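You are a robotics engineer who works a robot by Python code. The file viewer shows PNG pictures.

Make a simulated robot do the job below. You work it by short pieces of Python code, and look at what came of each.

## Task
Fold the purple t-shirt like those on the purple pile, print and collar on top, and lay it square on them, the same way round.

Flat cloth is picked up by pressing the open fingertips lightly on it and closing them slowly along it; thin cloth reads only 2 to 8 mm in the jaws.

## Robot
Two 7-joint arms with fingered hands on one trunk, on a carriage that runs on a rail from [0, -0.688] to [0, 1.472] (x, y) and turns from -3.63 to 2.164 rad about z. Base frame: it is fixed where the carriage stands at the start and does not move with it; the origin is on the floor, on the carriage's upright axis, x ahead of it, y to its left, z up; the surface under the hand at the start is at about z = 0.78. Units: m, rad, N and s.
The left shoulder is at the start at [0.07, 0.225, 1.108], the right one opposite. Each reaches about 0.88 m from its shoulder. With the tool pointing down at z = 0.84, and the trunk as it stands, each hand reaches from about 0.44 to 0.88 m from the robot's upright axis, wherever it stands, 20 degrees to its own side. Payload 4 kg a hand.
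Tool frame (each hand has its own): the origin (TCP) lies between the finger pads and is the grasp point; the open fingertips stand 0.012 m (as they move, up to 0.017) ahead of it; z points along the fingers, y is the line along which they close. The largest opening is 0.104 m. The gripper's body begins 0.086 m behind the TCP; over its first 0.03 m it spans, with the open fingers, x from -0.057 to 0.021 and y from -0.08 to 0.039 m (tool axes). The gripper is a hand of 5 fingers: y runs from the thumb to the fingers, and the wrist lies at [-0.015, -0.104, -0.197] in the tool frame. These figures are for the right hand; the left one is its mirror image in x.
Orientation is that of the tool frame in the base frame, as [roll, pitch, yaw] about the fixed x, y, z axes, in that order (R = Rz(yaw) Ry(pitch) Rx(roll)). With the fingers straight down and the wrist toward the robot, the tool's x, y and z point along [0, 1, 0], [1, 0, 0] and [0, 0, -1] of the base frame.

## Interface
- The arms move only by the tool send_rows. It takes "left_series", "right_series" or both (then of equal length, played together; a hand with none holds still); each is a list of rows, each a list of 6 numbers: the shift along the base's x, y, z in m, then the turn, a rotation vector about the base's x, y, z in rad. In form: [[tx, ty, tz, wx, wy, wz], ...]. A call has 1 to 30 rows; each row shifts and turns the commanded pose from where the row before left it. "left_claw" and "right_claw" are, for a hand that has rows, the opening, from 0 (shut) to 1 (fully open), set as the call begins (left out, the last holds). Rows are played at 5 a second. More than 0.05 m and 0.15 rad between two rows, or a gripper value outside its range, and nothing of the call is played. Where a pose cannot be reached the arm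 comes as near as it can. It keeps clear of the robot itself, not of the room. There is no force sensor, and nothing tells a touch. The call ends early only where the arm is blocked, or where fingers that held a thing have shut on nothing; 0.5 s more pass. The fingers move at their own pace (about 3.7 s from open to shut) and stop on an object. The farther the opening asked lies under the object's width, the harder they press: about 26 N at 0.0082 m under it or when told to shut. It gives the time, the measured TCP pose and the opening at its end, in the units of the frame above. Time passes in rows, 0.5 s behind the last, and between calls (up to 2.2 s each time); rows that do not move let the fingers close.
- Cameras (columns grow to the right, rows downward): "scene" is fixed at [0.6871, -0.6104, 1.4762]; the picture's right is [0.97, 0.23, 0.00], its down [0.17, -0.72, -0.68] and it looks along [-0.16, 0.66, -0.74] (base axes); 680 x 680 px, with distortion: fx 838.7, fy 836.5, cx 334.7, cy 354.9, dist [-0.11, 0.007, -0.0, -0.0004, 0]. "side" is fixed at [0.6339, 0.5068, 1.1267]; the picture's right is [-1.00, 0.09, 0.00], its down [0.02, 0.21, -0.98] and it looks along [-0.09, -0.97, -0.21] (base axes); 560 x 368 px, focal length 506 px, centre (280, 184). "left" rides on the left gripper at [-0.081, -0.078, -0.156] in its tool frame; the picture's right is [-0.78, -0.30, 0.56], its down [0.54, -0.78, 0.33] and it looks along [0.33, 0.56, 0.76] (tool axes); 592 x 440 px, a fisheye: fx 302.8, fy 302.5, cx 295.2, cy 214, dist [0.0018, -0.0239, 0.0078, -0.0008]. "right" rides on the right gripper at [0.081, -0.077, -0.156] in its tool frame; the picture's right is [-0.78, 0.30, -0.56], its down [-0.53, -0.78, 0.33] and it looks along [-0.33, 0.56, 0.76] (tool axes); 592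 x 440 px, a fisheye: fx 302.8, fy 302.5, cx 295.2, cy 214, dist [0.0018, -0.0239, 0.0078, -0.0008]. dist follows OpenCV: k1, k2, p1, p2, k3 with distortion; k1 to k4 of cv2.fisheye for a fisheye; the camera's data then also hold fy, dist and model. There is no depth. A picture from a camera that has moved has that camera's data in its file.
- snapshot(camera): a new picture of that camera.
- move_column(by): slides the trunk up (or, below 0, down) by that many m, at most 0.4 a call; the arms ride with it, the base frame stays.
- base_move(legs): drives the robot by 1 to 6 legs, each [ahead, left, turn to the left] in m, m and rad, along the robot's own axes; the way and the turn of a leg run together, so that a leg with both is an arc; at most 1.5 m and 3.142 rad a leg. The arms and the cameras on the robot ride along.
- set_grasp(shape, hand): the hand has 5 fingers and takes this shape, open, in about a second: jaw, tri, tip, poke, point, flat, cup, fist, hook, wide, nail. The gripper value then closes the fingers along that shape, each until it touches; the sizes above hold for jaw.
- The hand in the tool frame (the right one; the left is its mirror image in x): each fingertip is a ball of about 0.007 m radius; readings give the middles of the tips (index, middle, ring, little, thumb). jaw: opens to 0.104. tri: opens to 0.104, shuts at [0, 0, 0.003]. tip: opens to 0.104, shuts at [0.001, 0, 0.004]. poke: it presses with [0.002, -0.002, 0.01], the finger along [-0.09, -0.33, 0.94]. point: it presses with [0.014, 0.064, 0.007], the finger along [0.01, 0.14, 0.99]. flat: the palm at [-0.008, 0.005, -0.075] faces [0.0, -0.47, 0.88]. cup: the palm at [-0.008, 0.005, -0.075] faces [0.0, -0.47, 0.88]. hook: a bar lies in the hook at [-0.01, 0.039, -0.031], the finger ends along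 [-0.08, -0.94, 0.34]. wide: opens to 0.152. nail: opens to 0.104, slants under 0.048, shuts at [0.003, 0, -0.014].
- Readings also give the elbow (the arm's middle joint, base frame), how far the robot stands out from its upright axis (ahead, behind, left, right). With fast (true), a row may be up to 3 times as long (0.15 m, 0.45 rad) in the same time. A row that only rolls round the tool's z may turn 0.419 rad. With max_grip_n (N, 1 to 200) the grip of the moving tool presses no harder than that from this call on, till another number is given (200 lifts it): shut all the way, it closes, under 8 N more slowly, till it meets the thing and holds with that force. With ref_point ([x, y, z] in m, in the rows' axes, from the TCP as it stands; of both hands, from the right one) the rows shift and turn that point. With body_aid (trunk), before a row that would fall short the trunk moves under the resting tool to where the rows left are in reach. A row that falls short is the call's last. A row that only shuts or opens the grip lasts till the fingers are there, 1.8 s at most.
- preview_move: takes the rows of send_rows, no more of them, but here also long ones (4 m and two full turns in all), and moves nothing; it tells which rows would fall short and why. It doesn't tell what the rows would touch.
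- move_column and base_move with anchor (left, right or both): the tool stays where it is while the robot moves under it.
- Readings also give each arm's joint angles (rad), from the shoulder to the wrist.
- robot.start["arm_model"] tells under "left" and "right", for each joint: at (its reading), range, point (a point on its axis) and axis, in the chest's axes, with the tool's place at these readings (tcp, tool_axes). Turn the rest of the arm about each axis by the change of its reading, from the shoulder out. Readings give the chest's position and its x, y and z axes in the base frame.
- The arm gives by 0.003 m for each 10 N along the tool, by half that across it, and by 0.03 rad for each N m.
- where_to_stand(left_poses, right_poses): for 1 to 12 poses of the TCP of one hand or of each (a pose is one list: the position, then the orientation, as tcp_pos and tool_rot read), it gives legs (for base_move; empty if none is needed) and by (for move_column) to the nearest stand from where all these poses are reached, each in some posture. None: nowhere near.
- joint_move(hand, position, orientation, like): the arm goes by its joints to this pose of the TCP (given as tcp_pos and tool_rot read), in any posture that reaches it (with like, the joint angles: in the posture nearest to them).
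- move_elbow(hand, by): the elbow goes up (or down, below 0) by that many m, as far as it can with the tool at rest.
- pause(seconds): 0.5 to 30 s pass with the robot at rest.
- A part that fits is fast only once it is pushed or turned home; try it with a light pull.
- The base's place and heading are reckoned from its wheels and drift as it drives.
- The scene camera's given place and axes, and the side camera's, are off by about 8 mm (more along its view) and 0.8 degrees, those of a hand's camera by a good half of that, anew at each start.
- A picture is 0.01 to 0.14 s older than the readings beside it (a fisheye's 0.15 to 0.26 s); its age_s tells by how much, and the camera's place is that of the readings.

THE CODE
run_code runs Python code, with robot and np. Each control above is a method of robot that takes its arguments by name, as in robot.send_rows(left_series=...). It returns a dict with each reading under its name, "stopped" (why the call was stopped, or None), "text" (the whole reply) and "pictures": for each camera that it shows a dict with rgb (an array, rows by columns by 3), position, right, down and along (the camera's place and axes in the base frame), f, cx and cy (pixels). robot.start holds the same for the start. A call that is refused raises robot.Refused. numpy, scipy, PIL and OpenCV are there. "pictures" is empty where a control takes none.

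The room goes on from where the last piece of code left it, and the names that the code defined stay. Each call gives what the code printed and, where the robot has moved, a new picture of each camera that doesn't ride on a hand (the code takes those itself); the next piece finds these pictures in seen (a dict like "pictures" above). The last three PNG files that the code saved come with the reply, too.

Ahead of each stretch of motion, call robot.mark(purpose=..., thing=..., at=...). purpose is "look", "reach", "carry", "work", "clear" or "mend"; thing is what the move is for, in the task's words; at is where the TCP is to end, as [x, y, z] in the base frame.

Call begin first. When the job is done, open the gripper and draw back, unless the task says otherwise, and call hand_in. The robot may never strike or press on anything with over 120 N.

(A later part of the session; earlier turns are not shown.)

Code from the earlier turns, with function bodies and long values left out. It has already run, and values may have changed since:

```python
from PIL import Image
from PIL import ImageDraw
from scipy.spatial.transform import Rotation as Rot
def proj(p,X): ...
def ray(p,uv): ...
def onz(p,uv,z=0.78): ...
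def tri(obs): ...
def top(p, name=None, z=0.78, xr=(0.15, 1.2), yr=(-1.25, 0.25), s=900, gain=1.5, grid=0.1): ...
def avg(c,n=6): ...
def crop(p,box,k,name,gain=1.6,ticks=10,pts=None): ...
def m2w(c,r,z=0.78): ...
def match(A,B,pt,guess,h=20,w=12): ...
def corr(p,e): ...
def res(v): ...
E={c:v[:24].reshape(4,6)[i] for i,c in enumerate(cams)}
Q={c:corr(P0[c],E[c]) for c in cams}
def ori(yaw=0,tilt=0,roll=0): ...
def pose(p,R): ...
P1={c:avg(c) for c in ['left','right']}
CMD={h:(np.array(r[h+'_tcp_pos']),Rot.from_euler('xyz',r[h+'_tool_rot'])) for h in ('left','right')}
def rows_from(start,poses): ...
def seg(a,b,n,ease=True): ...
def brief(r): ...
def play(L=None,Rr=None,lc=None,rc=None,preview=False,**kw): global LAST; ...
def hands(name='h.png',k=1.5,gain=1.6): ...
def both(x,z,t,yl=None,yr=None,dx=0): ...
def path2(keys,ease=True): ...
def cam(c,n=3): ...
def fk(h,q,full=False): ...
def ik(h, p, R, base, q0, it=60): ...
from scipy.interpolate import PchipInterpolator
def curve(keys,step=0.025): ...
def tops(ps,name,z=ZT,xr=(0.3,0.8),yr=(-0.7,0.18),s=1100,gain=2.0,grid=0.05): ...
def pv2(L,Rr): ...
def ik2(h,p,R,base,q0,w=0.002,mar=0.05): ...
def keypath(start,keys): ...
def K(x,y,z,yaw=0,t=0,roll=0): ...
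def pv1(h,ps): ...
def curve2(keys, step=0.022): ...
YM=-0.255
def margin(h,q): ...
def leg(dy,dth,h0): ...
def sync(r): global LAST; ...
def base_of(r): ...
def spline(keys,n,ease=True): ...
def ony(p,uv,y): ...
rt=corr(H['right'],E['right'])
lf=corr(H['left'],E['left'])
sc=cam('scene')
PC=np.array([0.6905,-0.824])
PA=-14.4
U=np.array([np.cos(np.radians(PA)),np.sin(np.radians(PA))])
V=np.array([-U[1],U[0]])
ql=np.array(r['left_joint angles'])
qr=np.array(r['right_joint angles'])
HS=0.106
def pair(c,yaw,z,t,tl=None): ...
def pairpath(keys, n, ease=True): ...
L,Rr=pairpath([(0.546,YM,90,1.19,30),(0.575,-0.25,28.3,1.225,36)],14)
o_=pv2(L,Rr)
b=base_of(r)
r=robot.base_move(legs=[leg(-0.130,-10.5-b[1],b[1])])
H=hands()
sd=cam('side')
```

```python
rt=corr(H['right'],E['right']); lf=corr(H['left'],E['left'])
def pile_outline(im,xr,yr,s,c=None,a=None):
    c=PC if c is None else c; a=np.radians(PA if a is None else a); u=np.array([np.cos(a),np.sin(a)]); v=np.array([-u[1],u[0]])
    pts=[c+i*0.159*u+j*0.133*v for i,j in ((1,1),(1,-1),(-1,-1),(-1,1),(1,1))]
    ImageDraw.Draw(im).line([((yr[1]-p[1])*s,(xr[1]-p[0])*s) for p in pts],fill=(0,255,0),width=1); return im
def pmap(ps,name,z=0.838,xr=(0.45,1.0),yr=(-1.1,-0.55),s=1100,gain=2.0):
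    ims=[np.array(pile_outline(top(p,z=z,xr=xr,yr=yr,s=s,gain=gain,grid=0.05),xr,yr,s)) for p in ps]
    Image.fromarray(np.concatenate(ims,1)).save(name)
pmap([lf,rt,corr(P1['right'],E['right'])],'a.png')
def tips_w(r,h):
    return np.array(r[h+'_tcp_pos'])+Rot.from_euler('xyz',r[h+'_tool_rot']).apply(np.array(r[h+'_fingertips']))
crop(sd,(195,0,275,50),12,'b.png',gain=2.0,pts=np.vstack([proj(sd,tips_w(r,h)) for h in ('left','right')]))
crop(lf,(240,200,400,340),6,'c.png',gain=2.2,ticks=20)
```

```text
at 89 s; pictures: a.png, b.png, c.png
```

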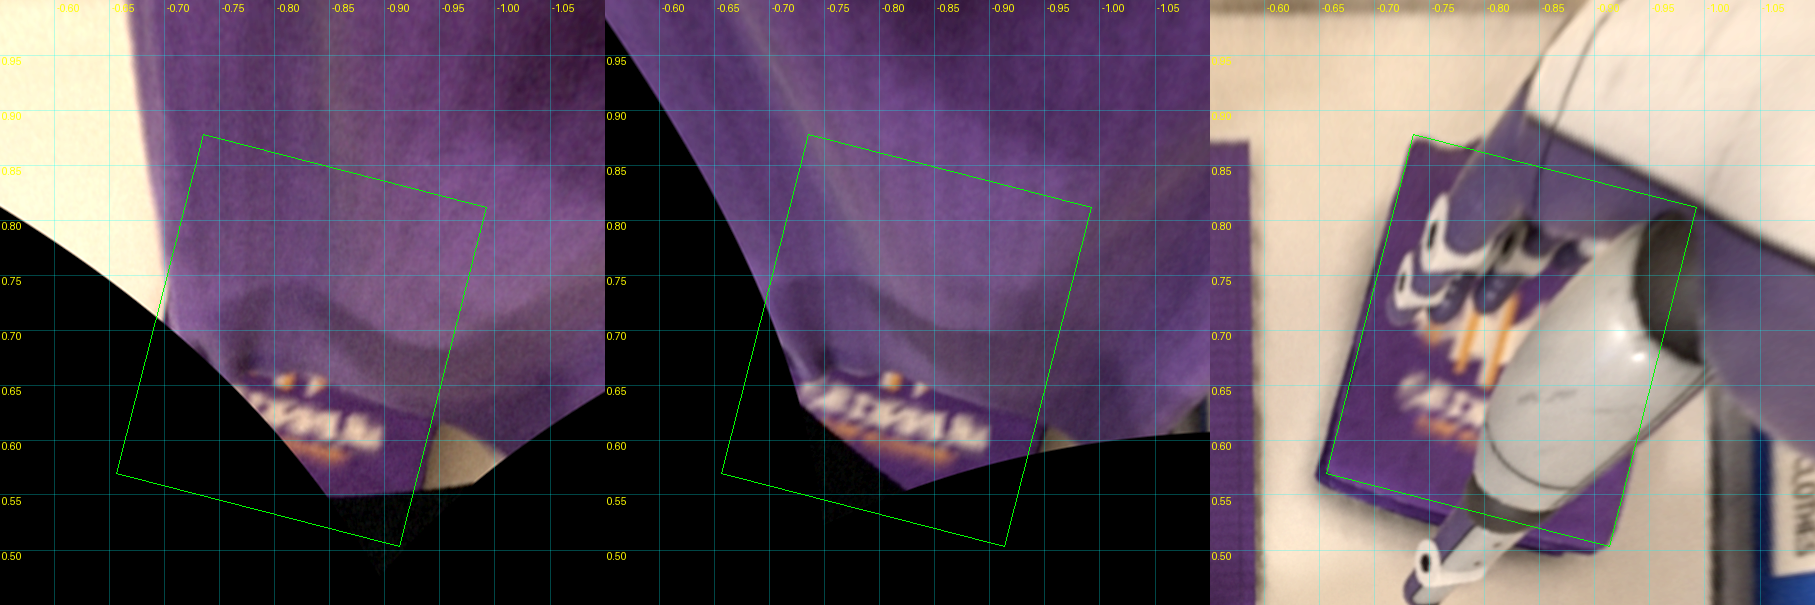

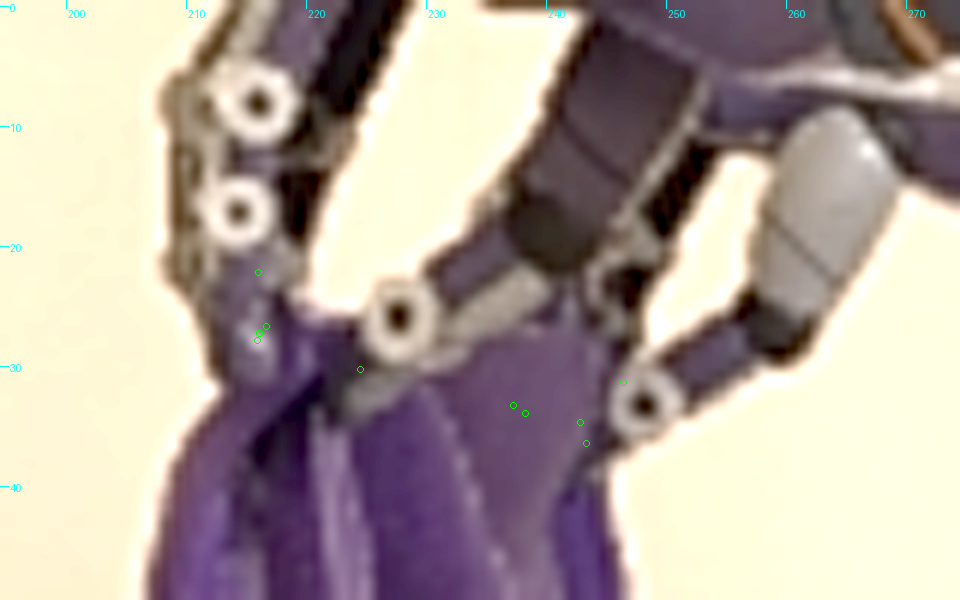

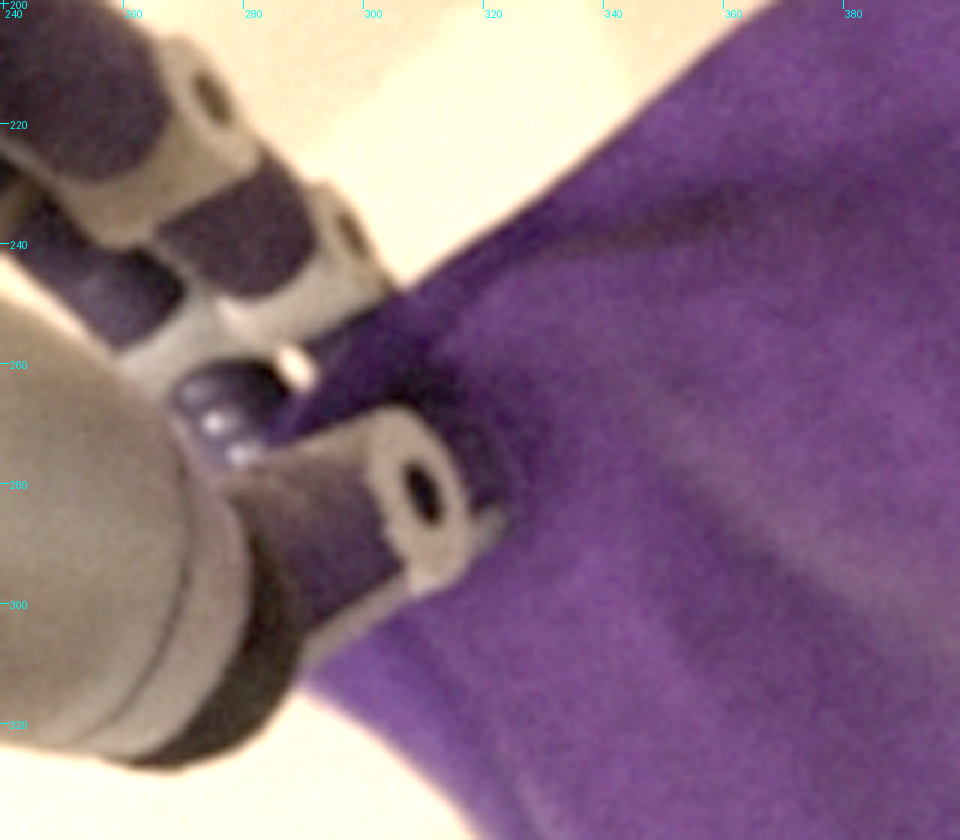

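```python
PC=np.array([0.689,-0.828]); HS=0.107
def uk(u,z,t,v=0.005,a=0): c=PC+u*U+v*V; return (c[0],c[1],PA+a,z,t)
c0=(CMD['left'][0]+CMD['right'][0])/2
La,Ra=pairpath([(c0[0],c0[1],-14.5,c0[2],36),uk(0.12,1.22,44),uk(0.19,1.20,48)],11)
Lb,Rb=pairpath([uk(0.19,1.20,48),uk(0.15,1.155,48),uk(0.02,1.033,49),uk(-0.06,0.955,50)],16)
Lc,Rc=pairpath([uk(-0.06,0.955,50),uk(-0.125,0.888,52),uk(-0.15,0.862,52)],3)
print(pv2(La+Lb+Lc,Ra+Rb+Rc))
```

```text
['every row is in reach']
at 89 s; pictures: scene, side
```

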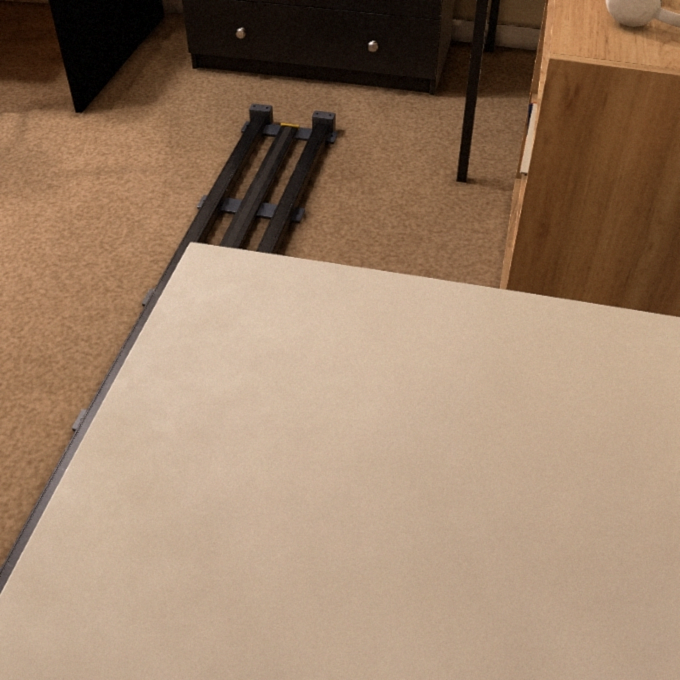

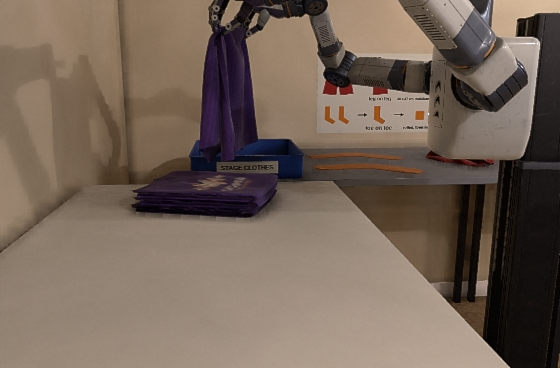

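```python
robot.mark(purpose='carry',thing='purple t-shirt',at=[float(a) for a in Ra[-1][0]])
r=play(La,Ra); print(r['left_fingertips'],r['right_fingertips'])
H=hands(); sd=cam('side'); crop(sd,(80,10,330,240),4,'b.png',gain=2.6,ticks=20)
```

```text
t 91.4 stopped None chest [-0.0001, -0.6802, 1.1076]
left [ 0.9003 -0.7684  1.2008] err mm [-0.6 -1.6  0.8] rot err [ 0.001 -0.002 -0.002] grip 0.0 q [1.894, 0.106, -1.936, 0.541, 1.251, -0.271, 0.815] elb [0.432, -0.512, 1.209]
right [ 0.847  -0.9751  1.1998] err mm [-0.7 -1.1 -0.2] rot err [0.005 0.002 0.002] grip 0.0 q [1.618, 0.227, -1.059, 0.819, 0.325, -0.74, 0.853] elb [0.348, -1.032, 1.133]
["left joints allow a turn about the tool's z of: [0.0, 0.0]", "right joints allow a turn about the tool's z of: [0.873, -0.349]"]
[[-0.0073, 0.0119, 0.0063], [0.0118, 0.0055, 0.0039], [0.0275, -0.0004, 0.0015], [0.0424, 0.001, -0.0123], [-0.0089, -0.0072, 0.0024]] [[0.0071, 0.0082, 0.0045], [-0.0118, 0.0088, 0.0053], [-0.0281, 0.0014, -0.0007], [-0.0432, 0.0017, -0.0137], [-0.0022, -0.0085, 0.0016]]
at 93 s; pictures: scene, side, h.png, b.png
```

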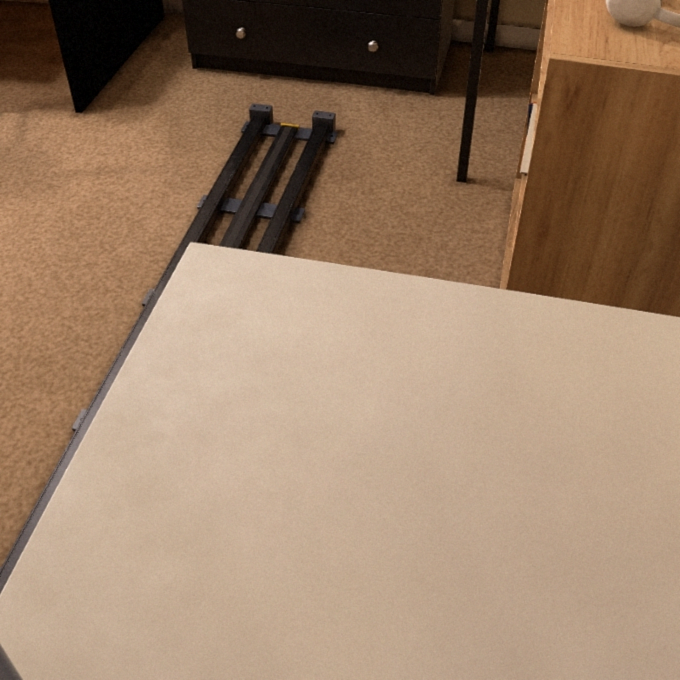

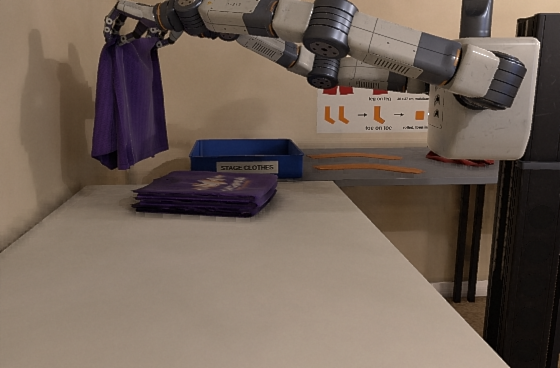

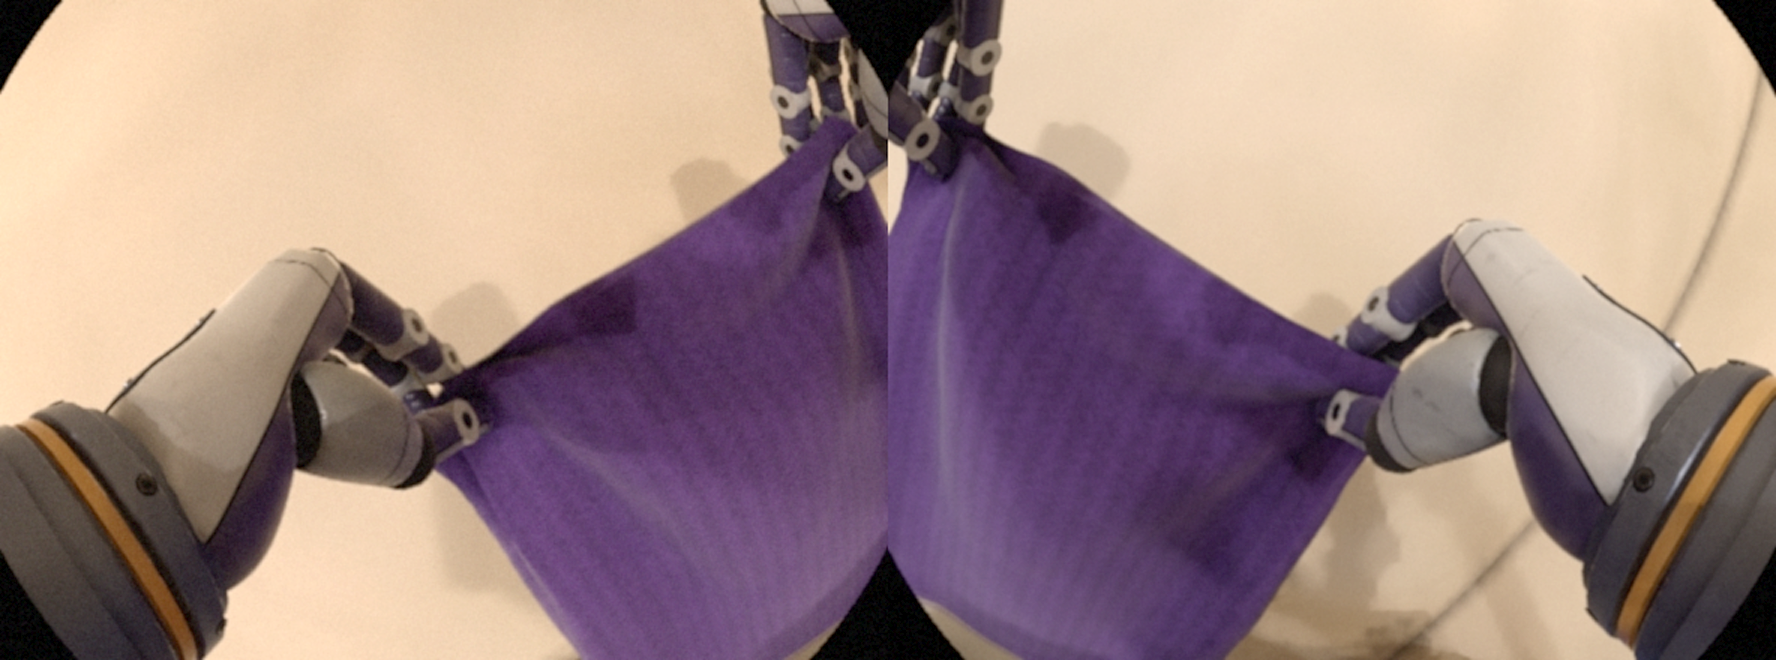

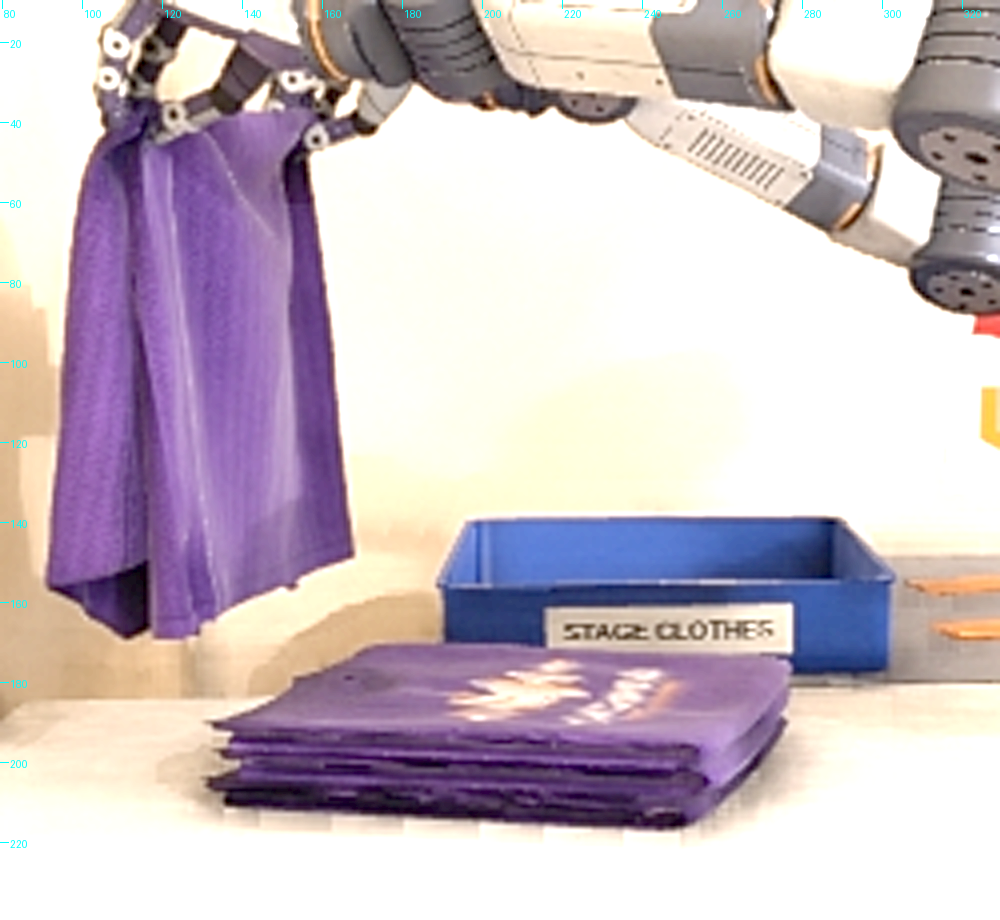

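```python
Lb,Rb=pairpath([uk(0.19,1.20,48),uk(0.178,1.15,48),uk(0.13,1.110,48),uk(0.02,1.015,49),uk(-0.07,0.928,50)],19)
o_=pv2(Lb,Rb); print(o_)
robot.mark(purpose='carry',thing='purple t-shirt',at=[float(a) for a in Rb[-1][0]])
r=play(Lb,Rb); print(r['left_fingertips'],r['right_fingertips'])
H=hands(); sd=cam('side'); crop(sd,(100,100,330,240),6,'b.png',gain=2.6,ticks=20)
```

```text
['every row is in reach']
t 97.4 stopped None chest [0.0003, -0.6805, 1.1087]
left [ 0.6486 -0.7039  0.9283] err mm [-0.5 -1.8  0.3] rot err [ 0.005  0.002 -0.005] grip 0.0 q [1.388, 0.763, -1.777, 1.991, -0.34, -1.063, 1.873] elb [0.398, -0.3, 1.057]
right [ 0.5953 -0.9113  0.9281] err mm [-0.5 -1.9  0.1] rot err [ 0.003 -0.003  0.   ] grip 0.0 q [0.873, 0.684, -1.199, 2.056, -0.415, -1.272, 1.44] elb [0.206, -1.15, 0.937]
["left joints allow a turn about the tool's z of: [5.585, -1.92]", "right joints allow a turn about the tool's z of: [1.92, -1.745]"]
[[-0.0073, 0.0119, 0.0063], [0.0118, 0.0055, 0.0039], [0.0275, -0.0004, 0.0015], [0.0424, 0.001, -0.0123], [-0.0089, -0.0072, 0.0024]] [[0.0071, 0.0082, 0.0045], [-0.0118, 0.0088, 0.0053], [-0.0281, 0.0014, -0.0007], [-0.0432, 0.0017, -0.0137], [-0.0022, -0.0085, 0.0016]]
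at 98 s; pictures: scene, side, h.png, b.png
```

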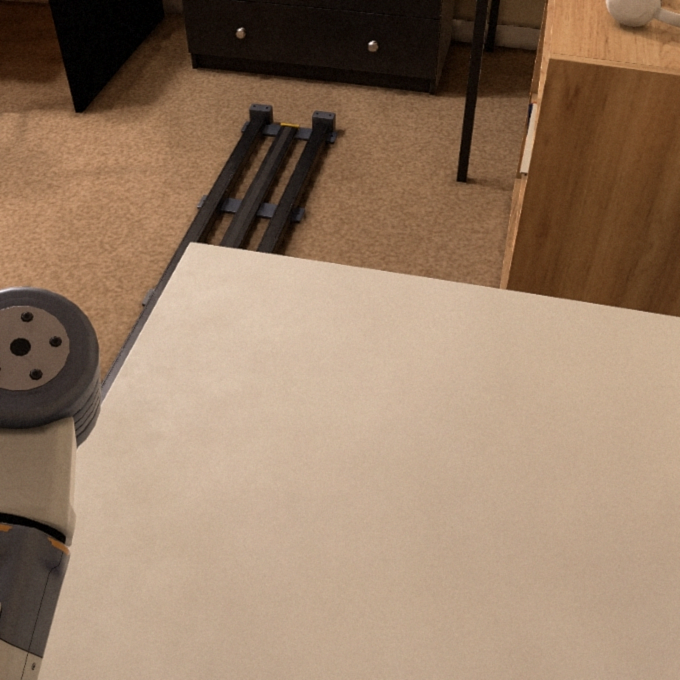

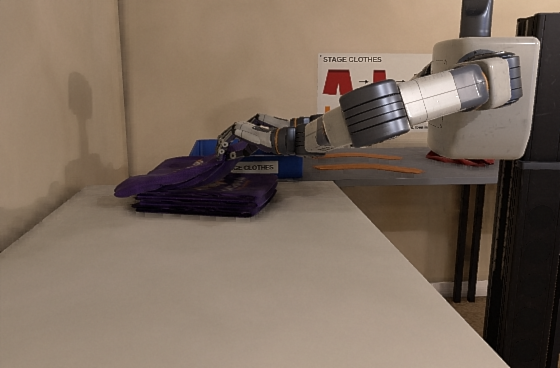

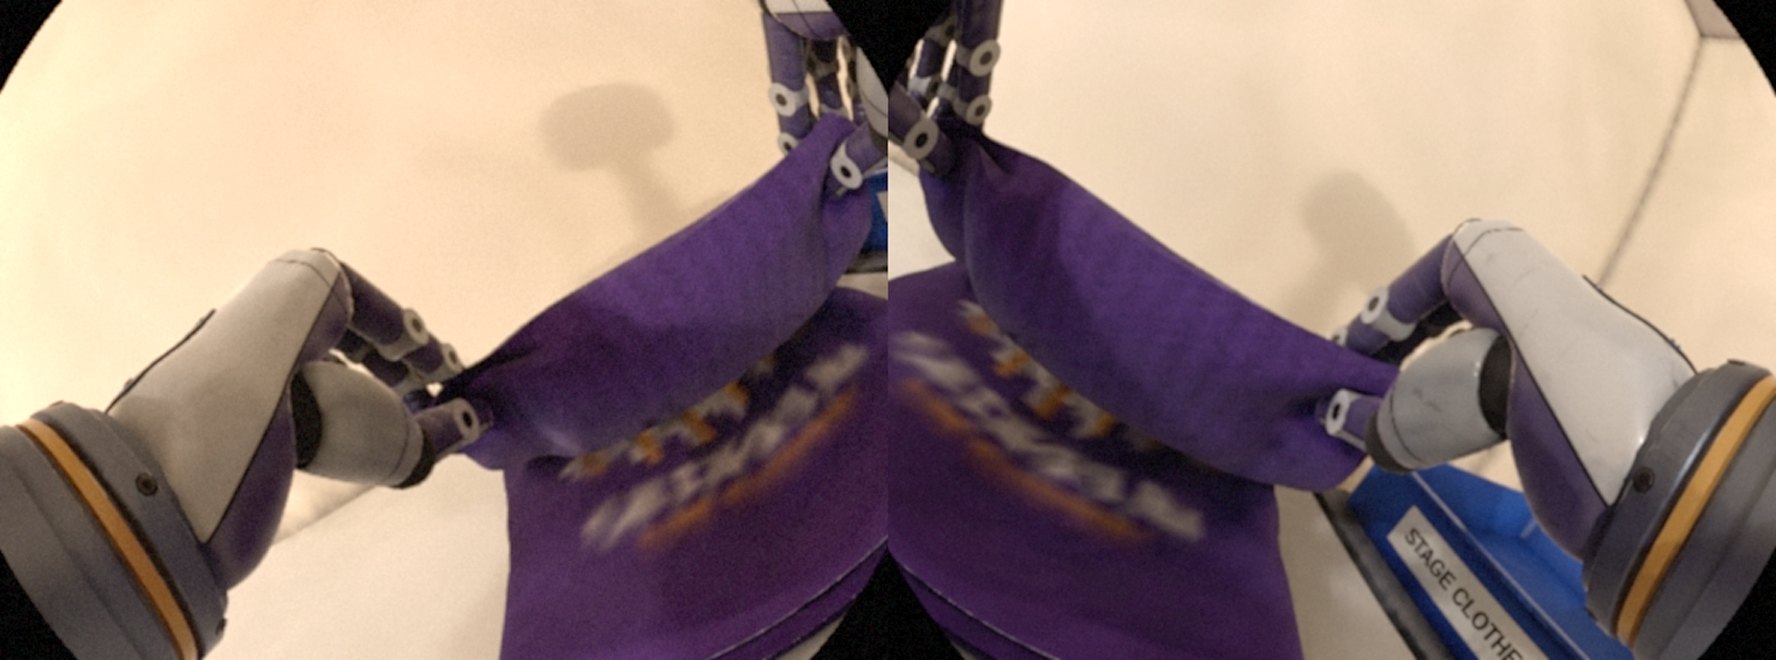

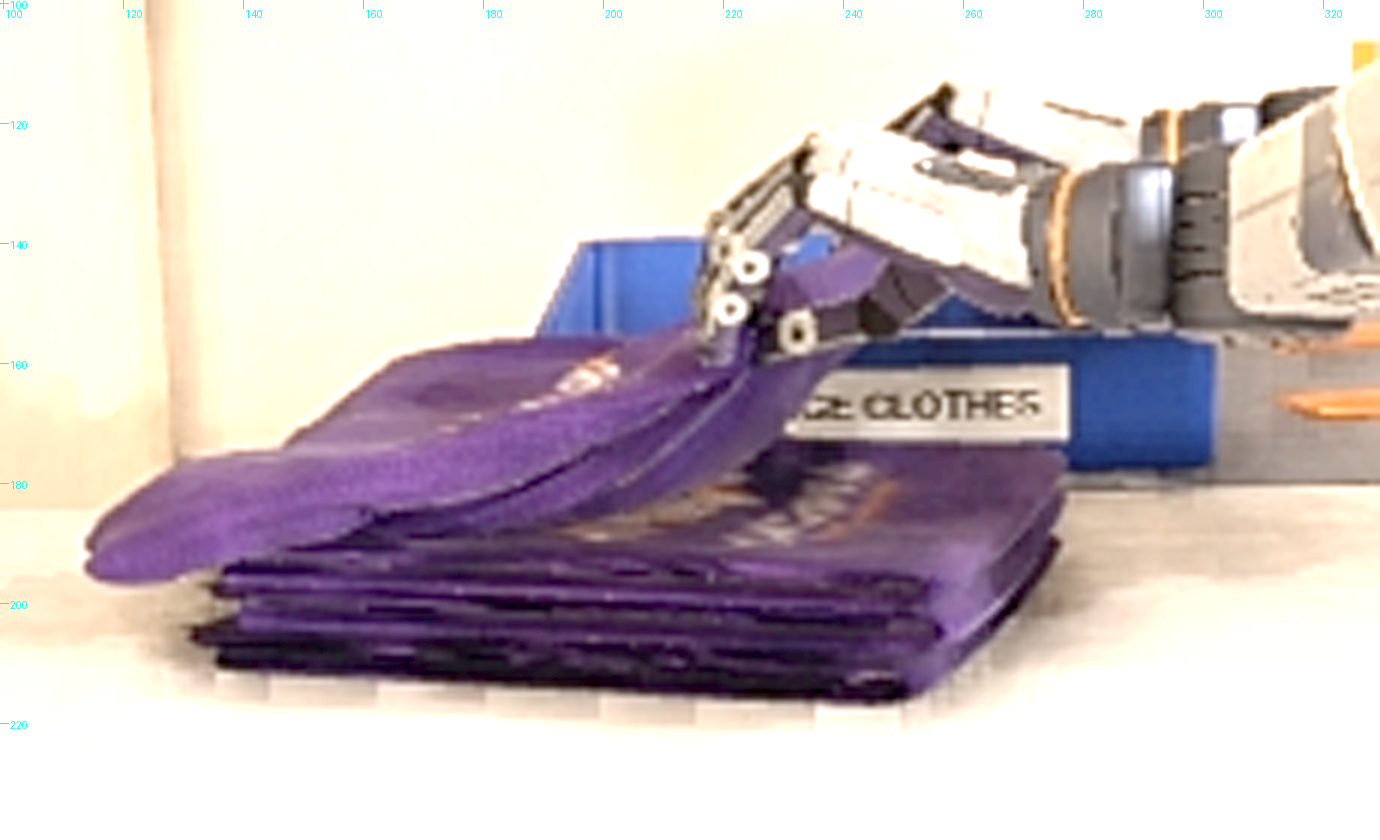

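```python
Lc,Rc=pairpath([uk(-0.07,0.928,50),uk(-0.12,0.888,50),uk(-0.148,0.864,50)],7)
o_=pv2(Lc,Rc); print(o_)
robot.mark(purpose='carry',thing='purple t-shirt',at=[float(a) for a in Rc[-1][0]])
r=play(Lc,Rc); print(r['left_fingertips'],r['right_fingertips'])
H=hands(); sd=cam('side'); crop(sd,(100,110,330,240),6,'b.png',gain=2.6,ticks=20)
```

```text
['every row is in reach']
t 99.8 stopped None chest [0.0002, -0.6804, 1.1082]
left [ 0.5735 -0.6844  0.8646] err mm [-0.  -1.7  0.6] rot err [ 0.004  0.    -0.004] grip 0.0 q [1.22, 0.812, -1.864, 2.138, -0.574, -1.23, 1.93] elb [0.377, -0.283, 1.017]
right [ 0.52   -0.8921  0.8641] err mm [-0.3 -2.1  0.1] rot err [ 0.003 -0.003  0.   ] grip 0.0 q [0.684, 0.719, -1.309, 2.176, -0.668, -1.377, 1.536] elb [0.163, -1.151, 0.903]
["left joints allow a turn about the tool's z of: [5.585, -2.094]", "right joints allow a turn about the tool's z of: [1.745, -2.094]"]
[[-0.0073, 0.0119, 0.0063], [0.0118, 0.0055, 0.0039], [0.0275, -0.0004, 0.0015], [0.0424, 0.001, -0.0123], [-0.0089, -0.0072, 0.0024]] [[0.0071, 0.0082, 0.0045], [-0.0118, 0.0088, 0.0053], [-0.0281, 0.0014, -0.0007], [-0.0432, 0.0017, -0.0137], [-0.0022, -0.0085, 0.0016]]
at 102 s; pictures: scene, side, h.png, b.png
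```

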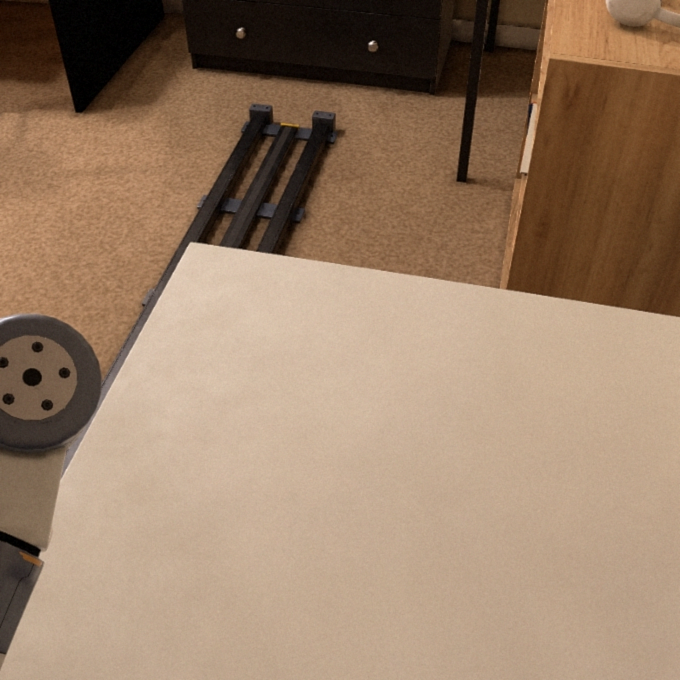

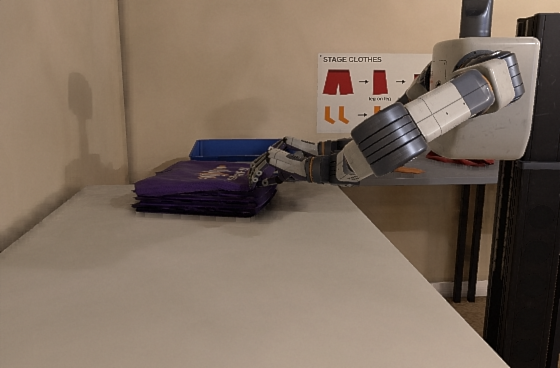

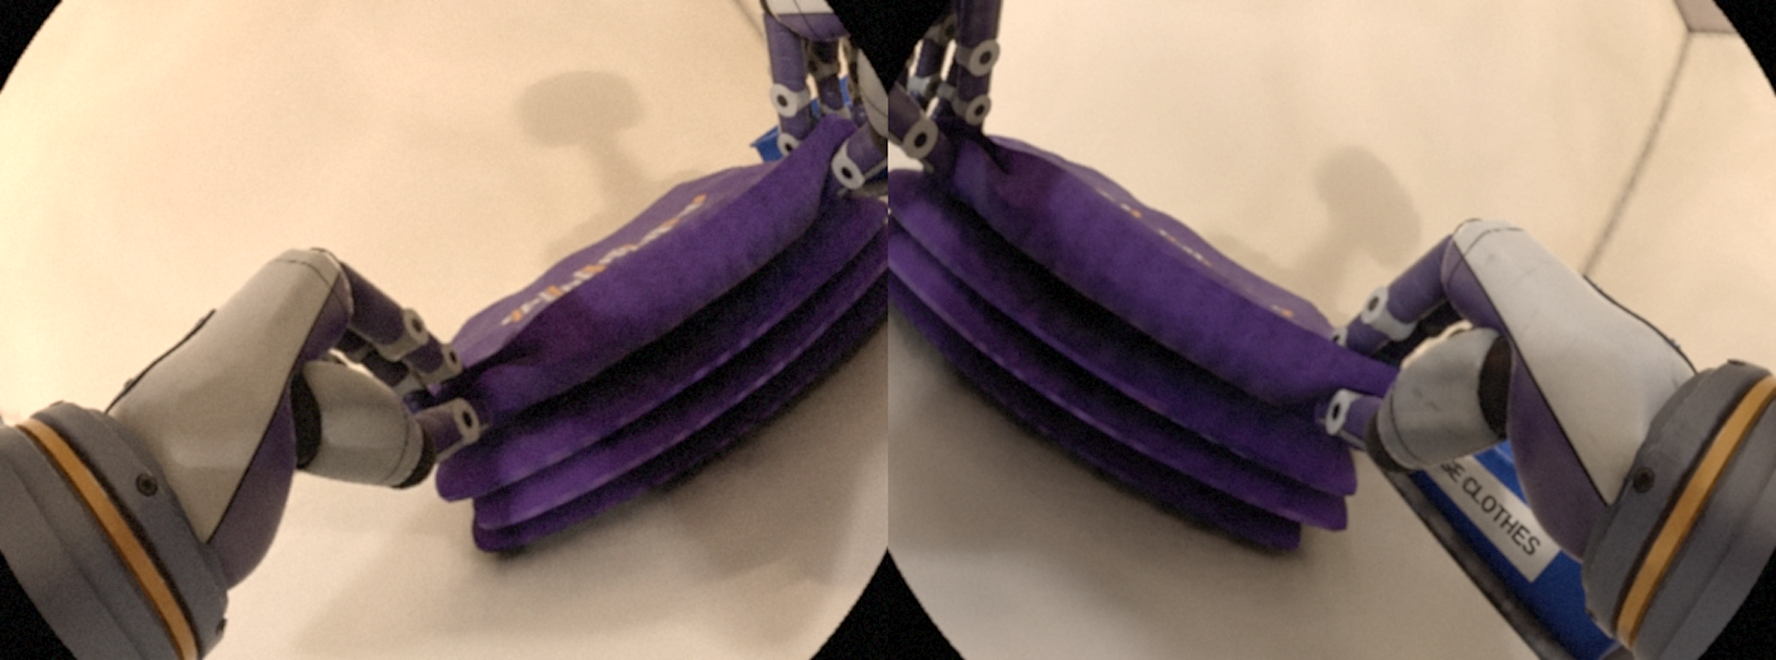

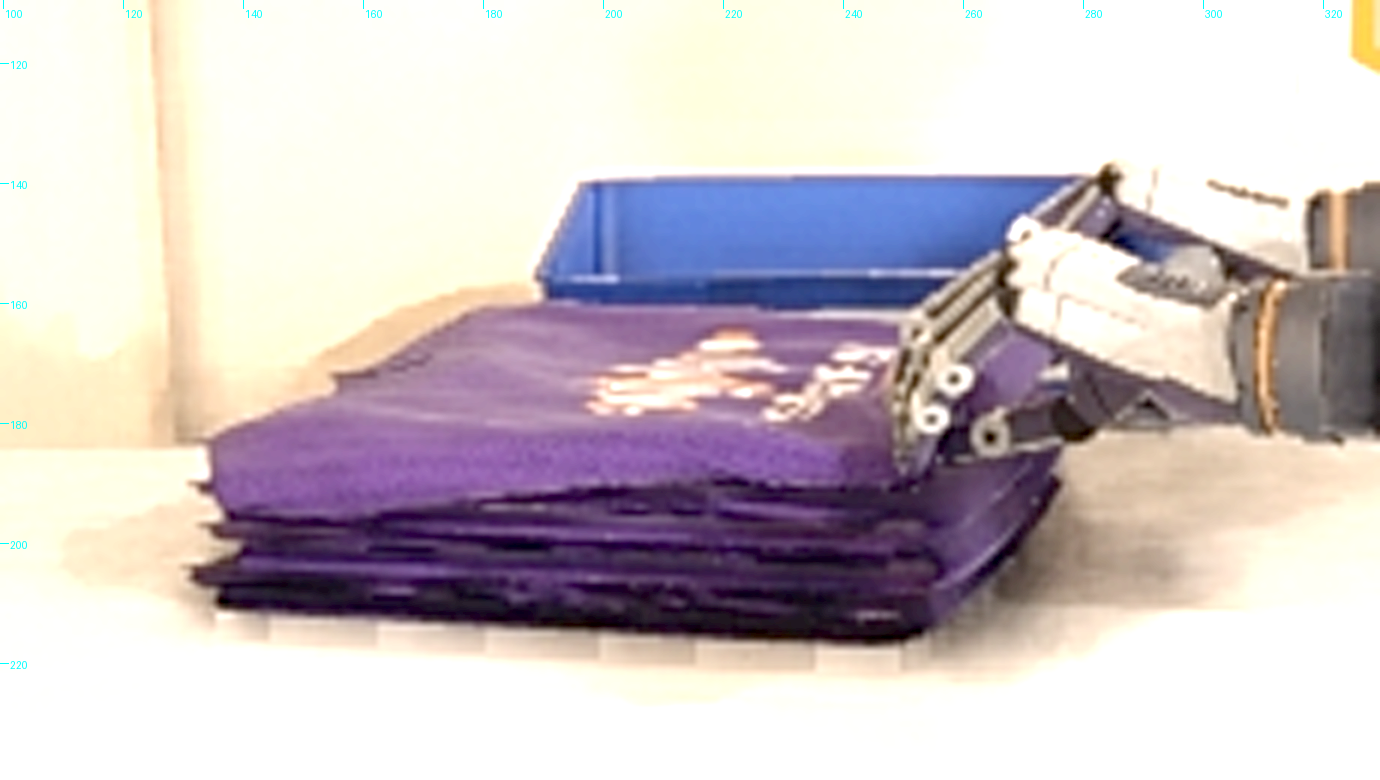

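```python
def uv_(X): d=np.asarray(X)[:2]-PC; return np.round([d@U,d@V,X[2]],3)
print('pile ref')
for n,p in {'FL':(131,190),'FR':(171,171),'tipR':(153,179),'waveL':(198,188),'waveR':(219,175)}.items(): print(n,uv_(onz(Q['side'],p,0.836)))
for z in (0.85,0.86,0.87):
    print(z,{n:uv_(onz(sd,p,z))[:2].tolist() for n,p in {'FL':(135,184),'FR':(179,161),'tipR':(155,172),'waveL':(204,178),'waveR':(222,165.5),'leftedge':(170,180)}.items()})
rt=corr(H['right'],E['right']); lf=corr(H['left'],E['left'])
crop(lf,(280,90,540,300),5,'a.png',gain=2.4,ticks=20); crop(rt,(40,70,320,270),5,'b.png',gain=2.4,ticks=20)
sd=cam('side',10); crop(sd,(120,150,280,225),10,'c.png',gain=3.2,ticks=10)
```

```text
pile ref
FL [0.162 0.139 0.836]
FR [ 0.154 -0.114  0.836]
tipR [0.161 0.004 0.836]
waveL [0.007 0.088 0.836]
waveR [-0.    -0.082  0.836]
0.85 {'FL': [0.154, 0.132], 'FR': [0.162, -0.206], 'tipR': [0.166, -0.023], 'waveL': [0.009, 0.031], 'waveR': [0.01, -0.155], 'leftedge': [0.086, 0.071]}
0.86 {'FL': [0.134, 0.174], 'FR': [0.142, -0.151], 'tipR': [0.145, 0.025], 'waveL': [-0.006, 0.077], 'waveR': [-0.004, -0.102], 'leftedge': [0.069, 0.116]}
0.87 {'FL': [0.114, 0.217], 'FR': [0.122, -0.096], 'tipR': [0.125, 0.073], 'waveL': [-0.021, 0.123], 'waveR': [-0.019, -0.049], 'leftedge': [0.052, 0.16]}
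at 105 s; pictures: a.png, b.png, c.png
```

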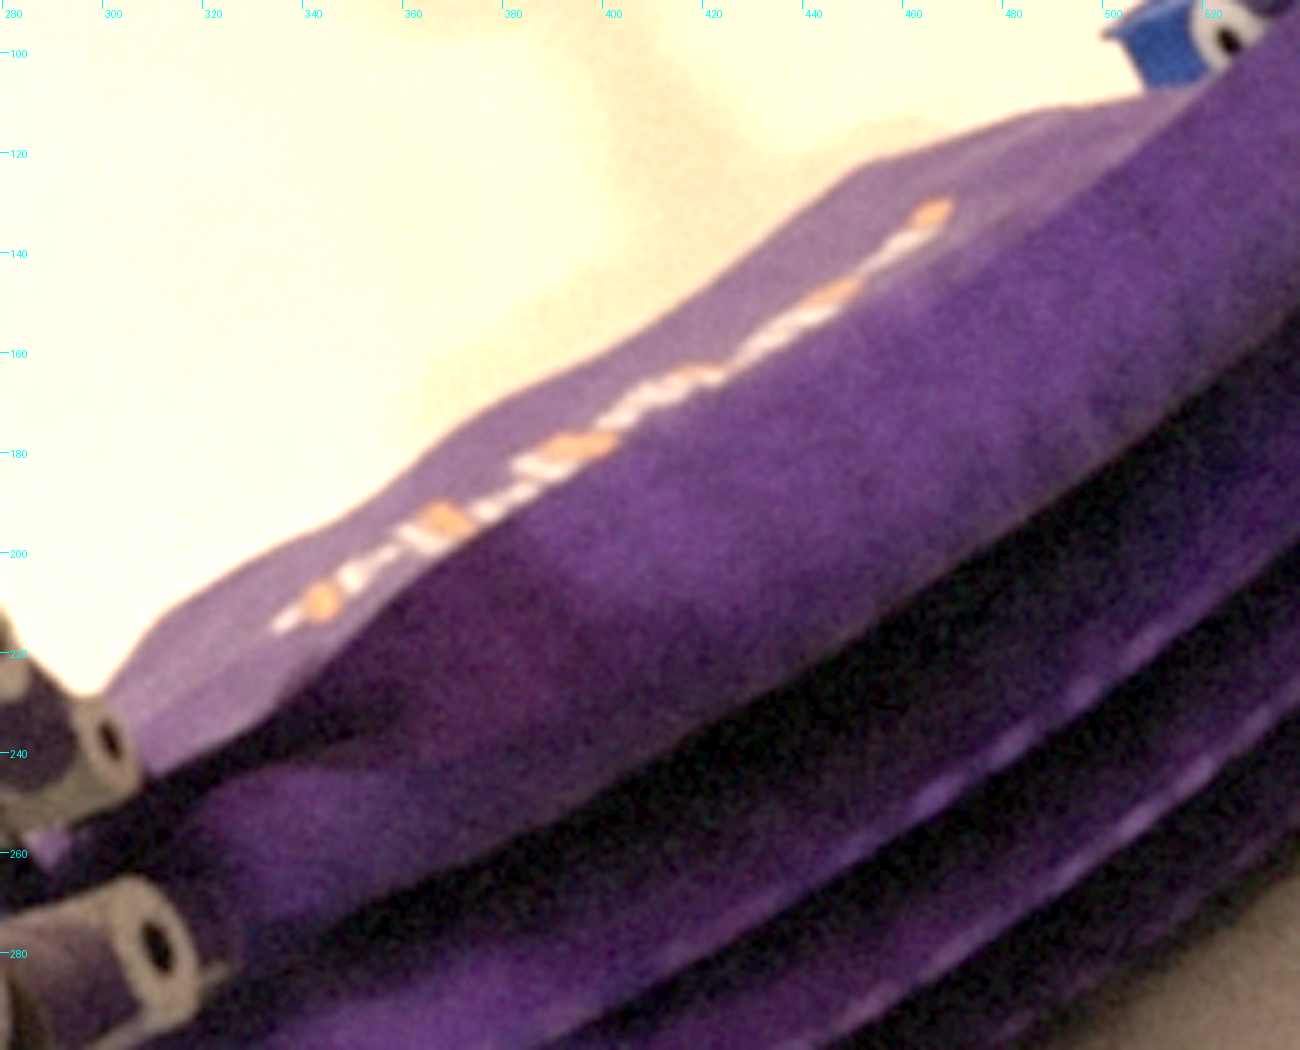

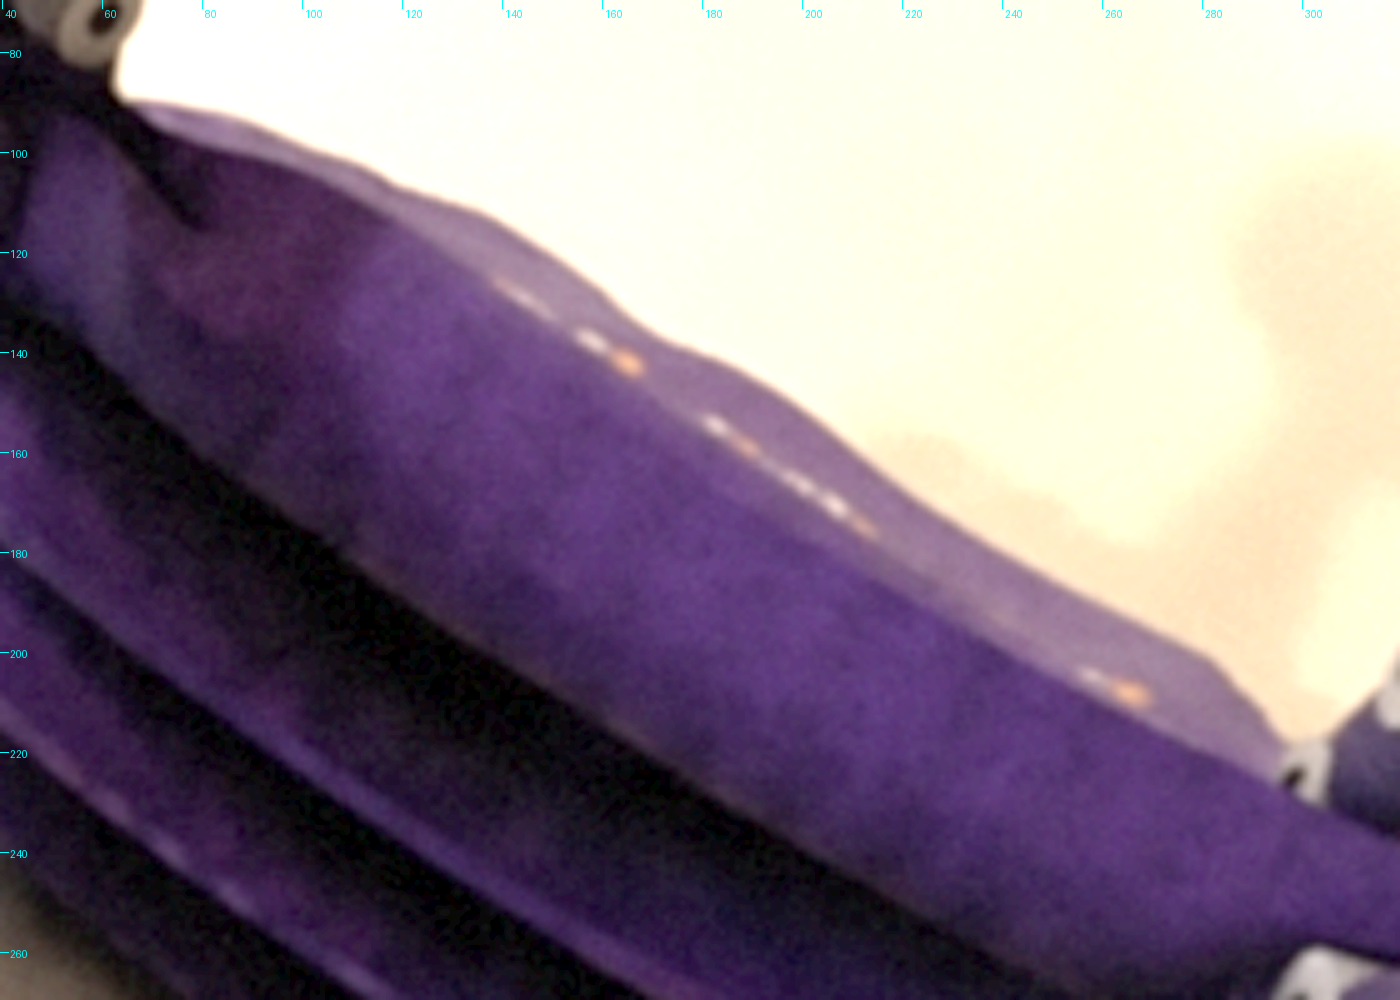

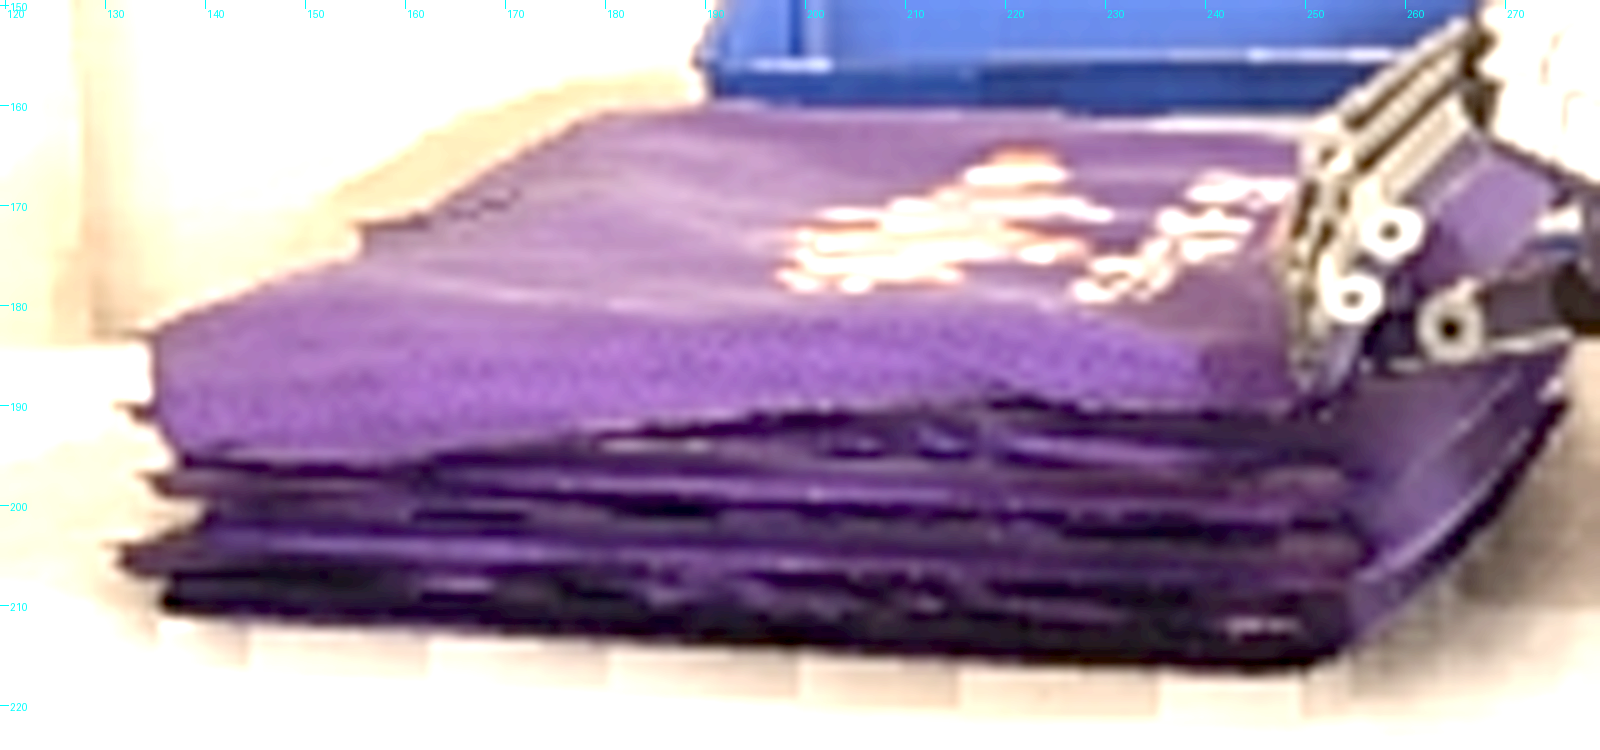

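```python
for n,o in {'waveR':[(lf,(466,131.5)),(rt,(265,208)),(sd,(221.5,165.3))],'waveL':[(lf,(335,215)),(rt,(140,126))],'or2':[(lf,(368,193)),(rt,(164.5,142))]}.items():
    X,e=tri(o); print(n,uv_(X),e)
for n,o in {'L top pile corner':[(lf,(298,332))],'R top pile corner':[(rt,(310,329))]}.items(): print(n,uv_(onz(*o[0],0.828)))
print([uv_(r[h+'_tcp_pos']) for h in ('left','right')])
```

```text
waveR [-0.005 -0.095  0.864] [array([0.1, 1.6]), array([0.4, 0.3]), array([ 0. , -0.6])]
waveL [0.056 0.087 0.857] [array([-0.6, -1.4]), array([-1. ,  1.2])]
or2 [0.014 0.038 0.863] [array([-0.1, -0.2]), array([-0.2,  0.2])]
L top pile corner [-0.145  0.135  0.828]
R top pile corner [-0.153 -0.136  0.828]
[array([-0.148,  0.11 ,  0.865]), array([-0.148, -0.104,  0.864])]
at 105 s; pictures: none, as the robot has not moved
```

```python
L1,R1=pairpath([uk(-0.148,0.864,50),uk(-0.158,0.867,50)],7,False)
L2,R2=pairpath([uk(-0.158,0.867,50),uk(-0.20,0.895,46),uk(-0.21,1.03,15)],10)
o_=pv2(L1+L2,R1+R2); print(o_)
if o_==['every row is in reach']:
    robot.mark(purpose='clear',thing='purple t-shirt',at=[float(a) for a in R2[-1][0]])
    r=play(L1+L2,R1+R2,lc=0.55,rc=0.55)
    H=hands(); sd=cam('side'); crop(sd,(110,140,300,230),7,'b.png',gain=2.8,ticks=20)
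    rt=corr(H['right'],E['right']); lf=corr(H['left'],E['left']); pmap([lf,rt],'a.png',z=0.86,s=1400)
```

```text
['every row is in reach']
t 111.7 stopped None chest [0.0002, -0.6802, 1.1081]
left [ 0.5128 -0.6687  1.0305] err mm [-0.7 -1.4  0.5] rot err [-0.001 -0.004  0.001] grip 0.0581 q [1.801, 0.86, -1.511, 2.3, 0.967, -1.346, 1.403] elb [0.379, -0.271, 1.163]
right [ 0.4597 -0.876   1.0306] err mm [-0.5 -1.4  0.6] rot err [-0.002 -0.001 -0.002] grip 0.0574 q [1.243, 0.578, -0.892, 2.34, 0.679, -2.011, 1.267] elb [0.276, -1.134, 1.025]
["left joints allow a turn about the tool's z of: [4.014, -1.745]", "right joints allow a turn about the tool's z of: [1.396, -4.363]"]
at 112 s; pictures: scene, side, h.png, b.png, a.png
```

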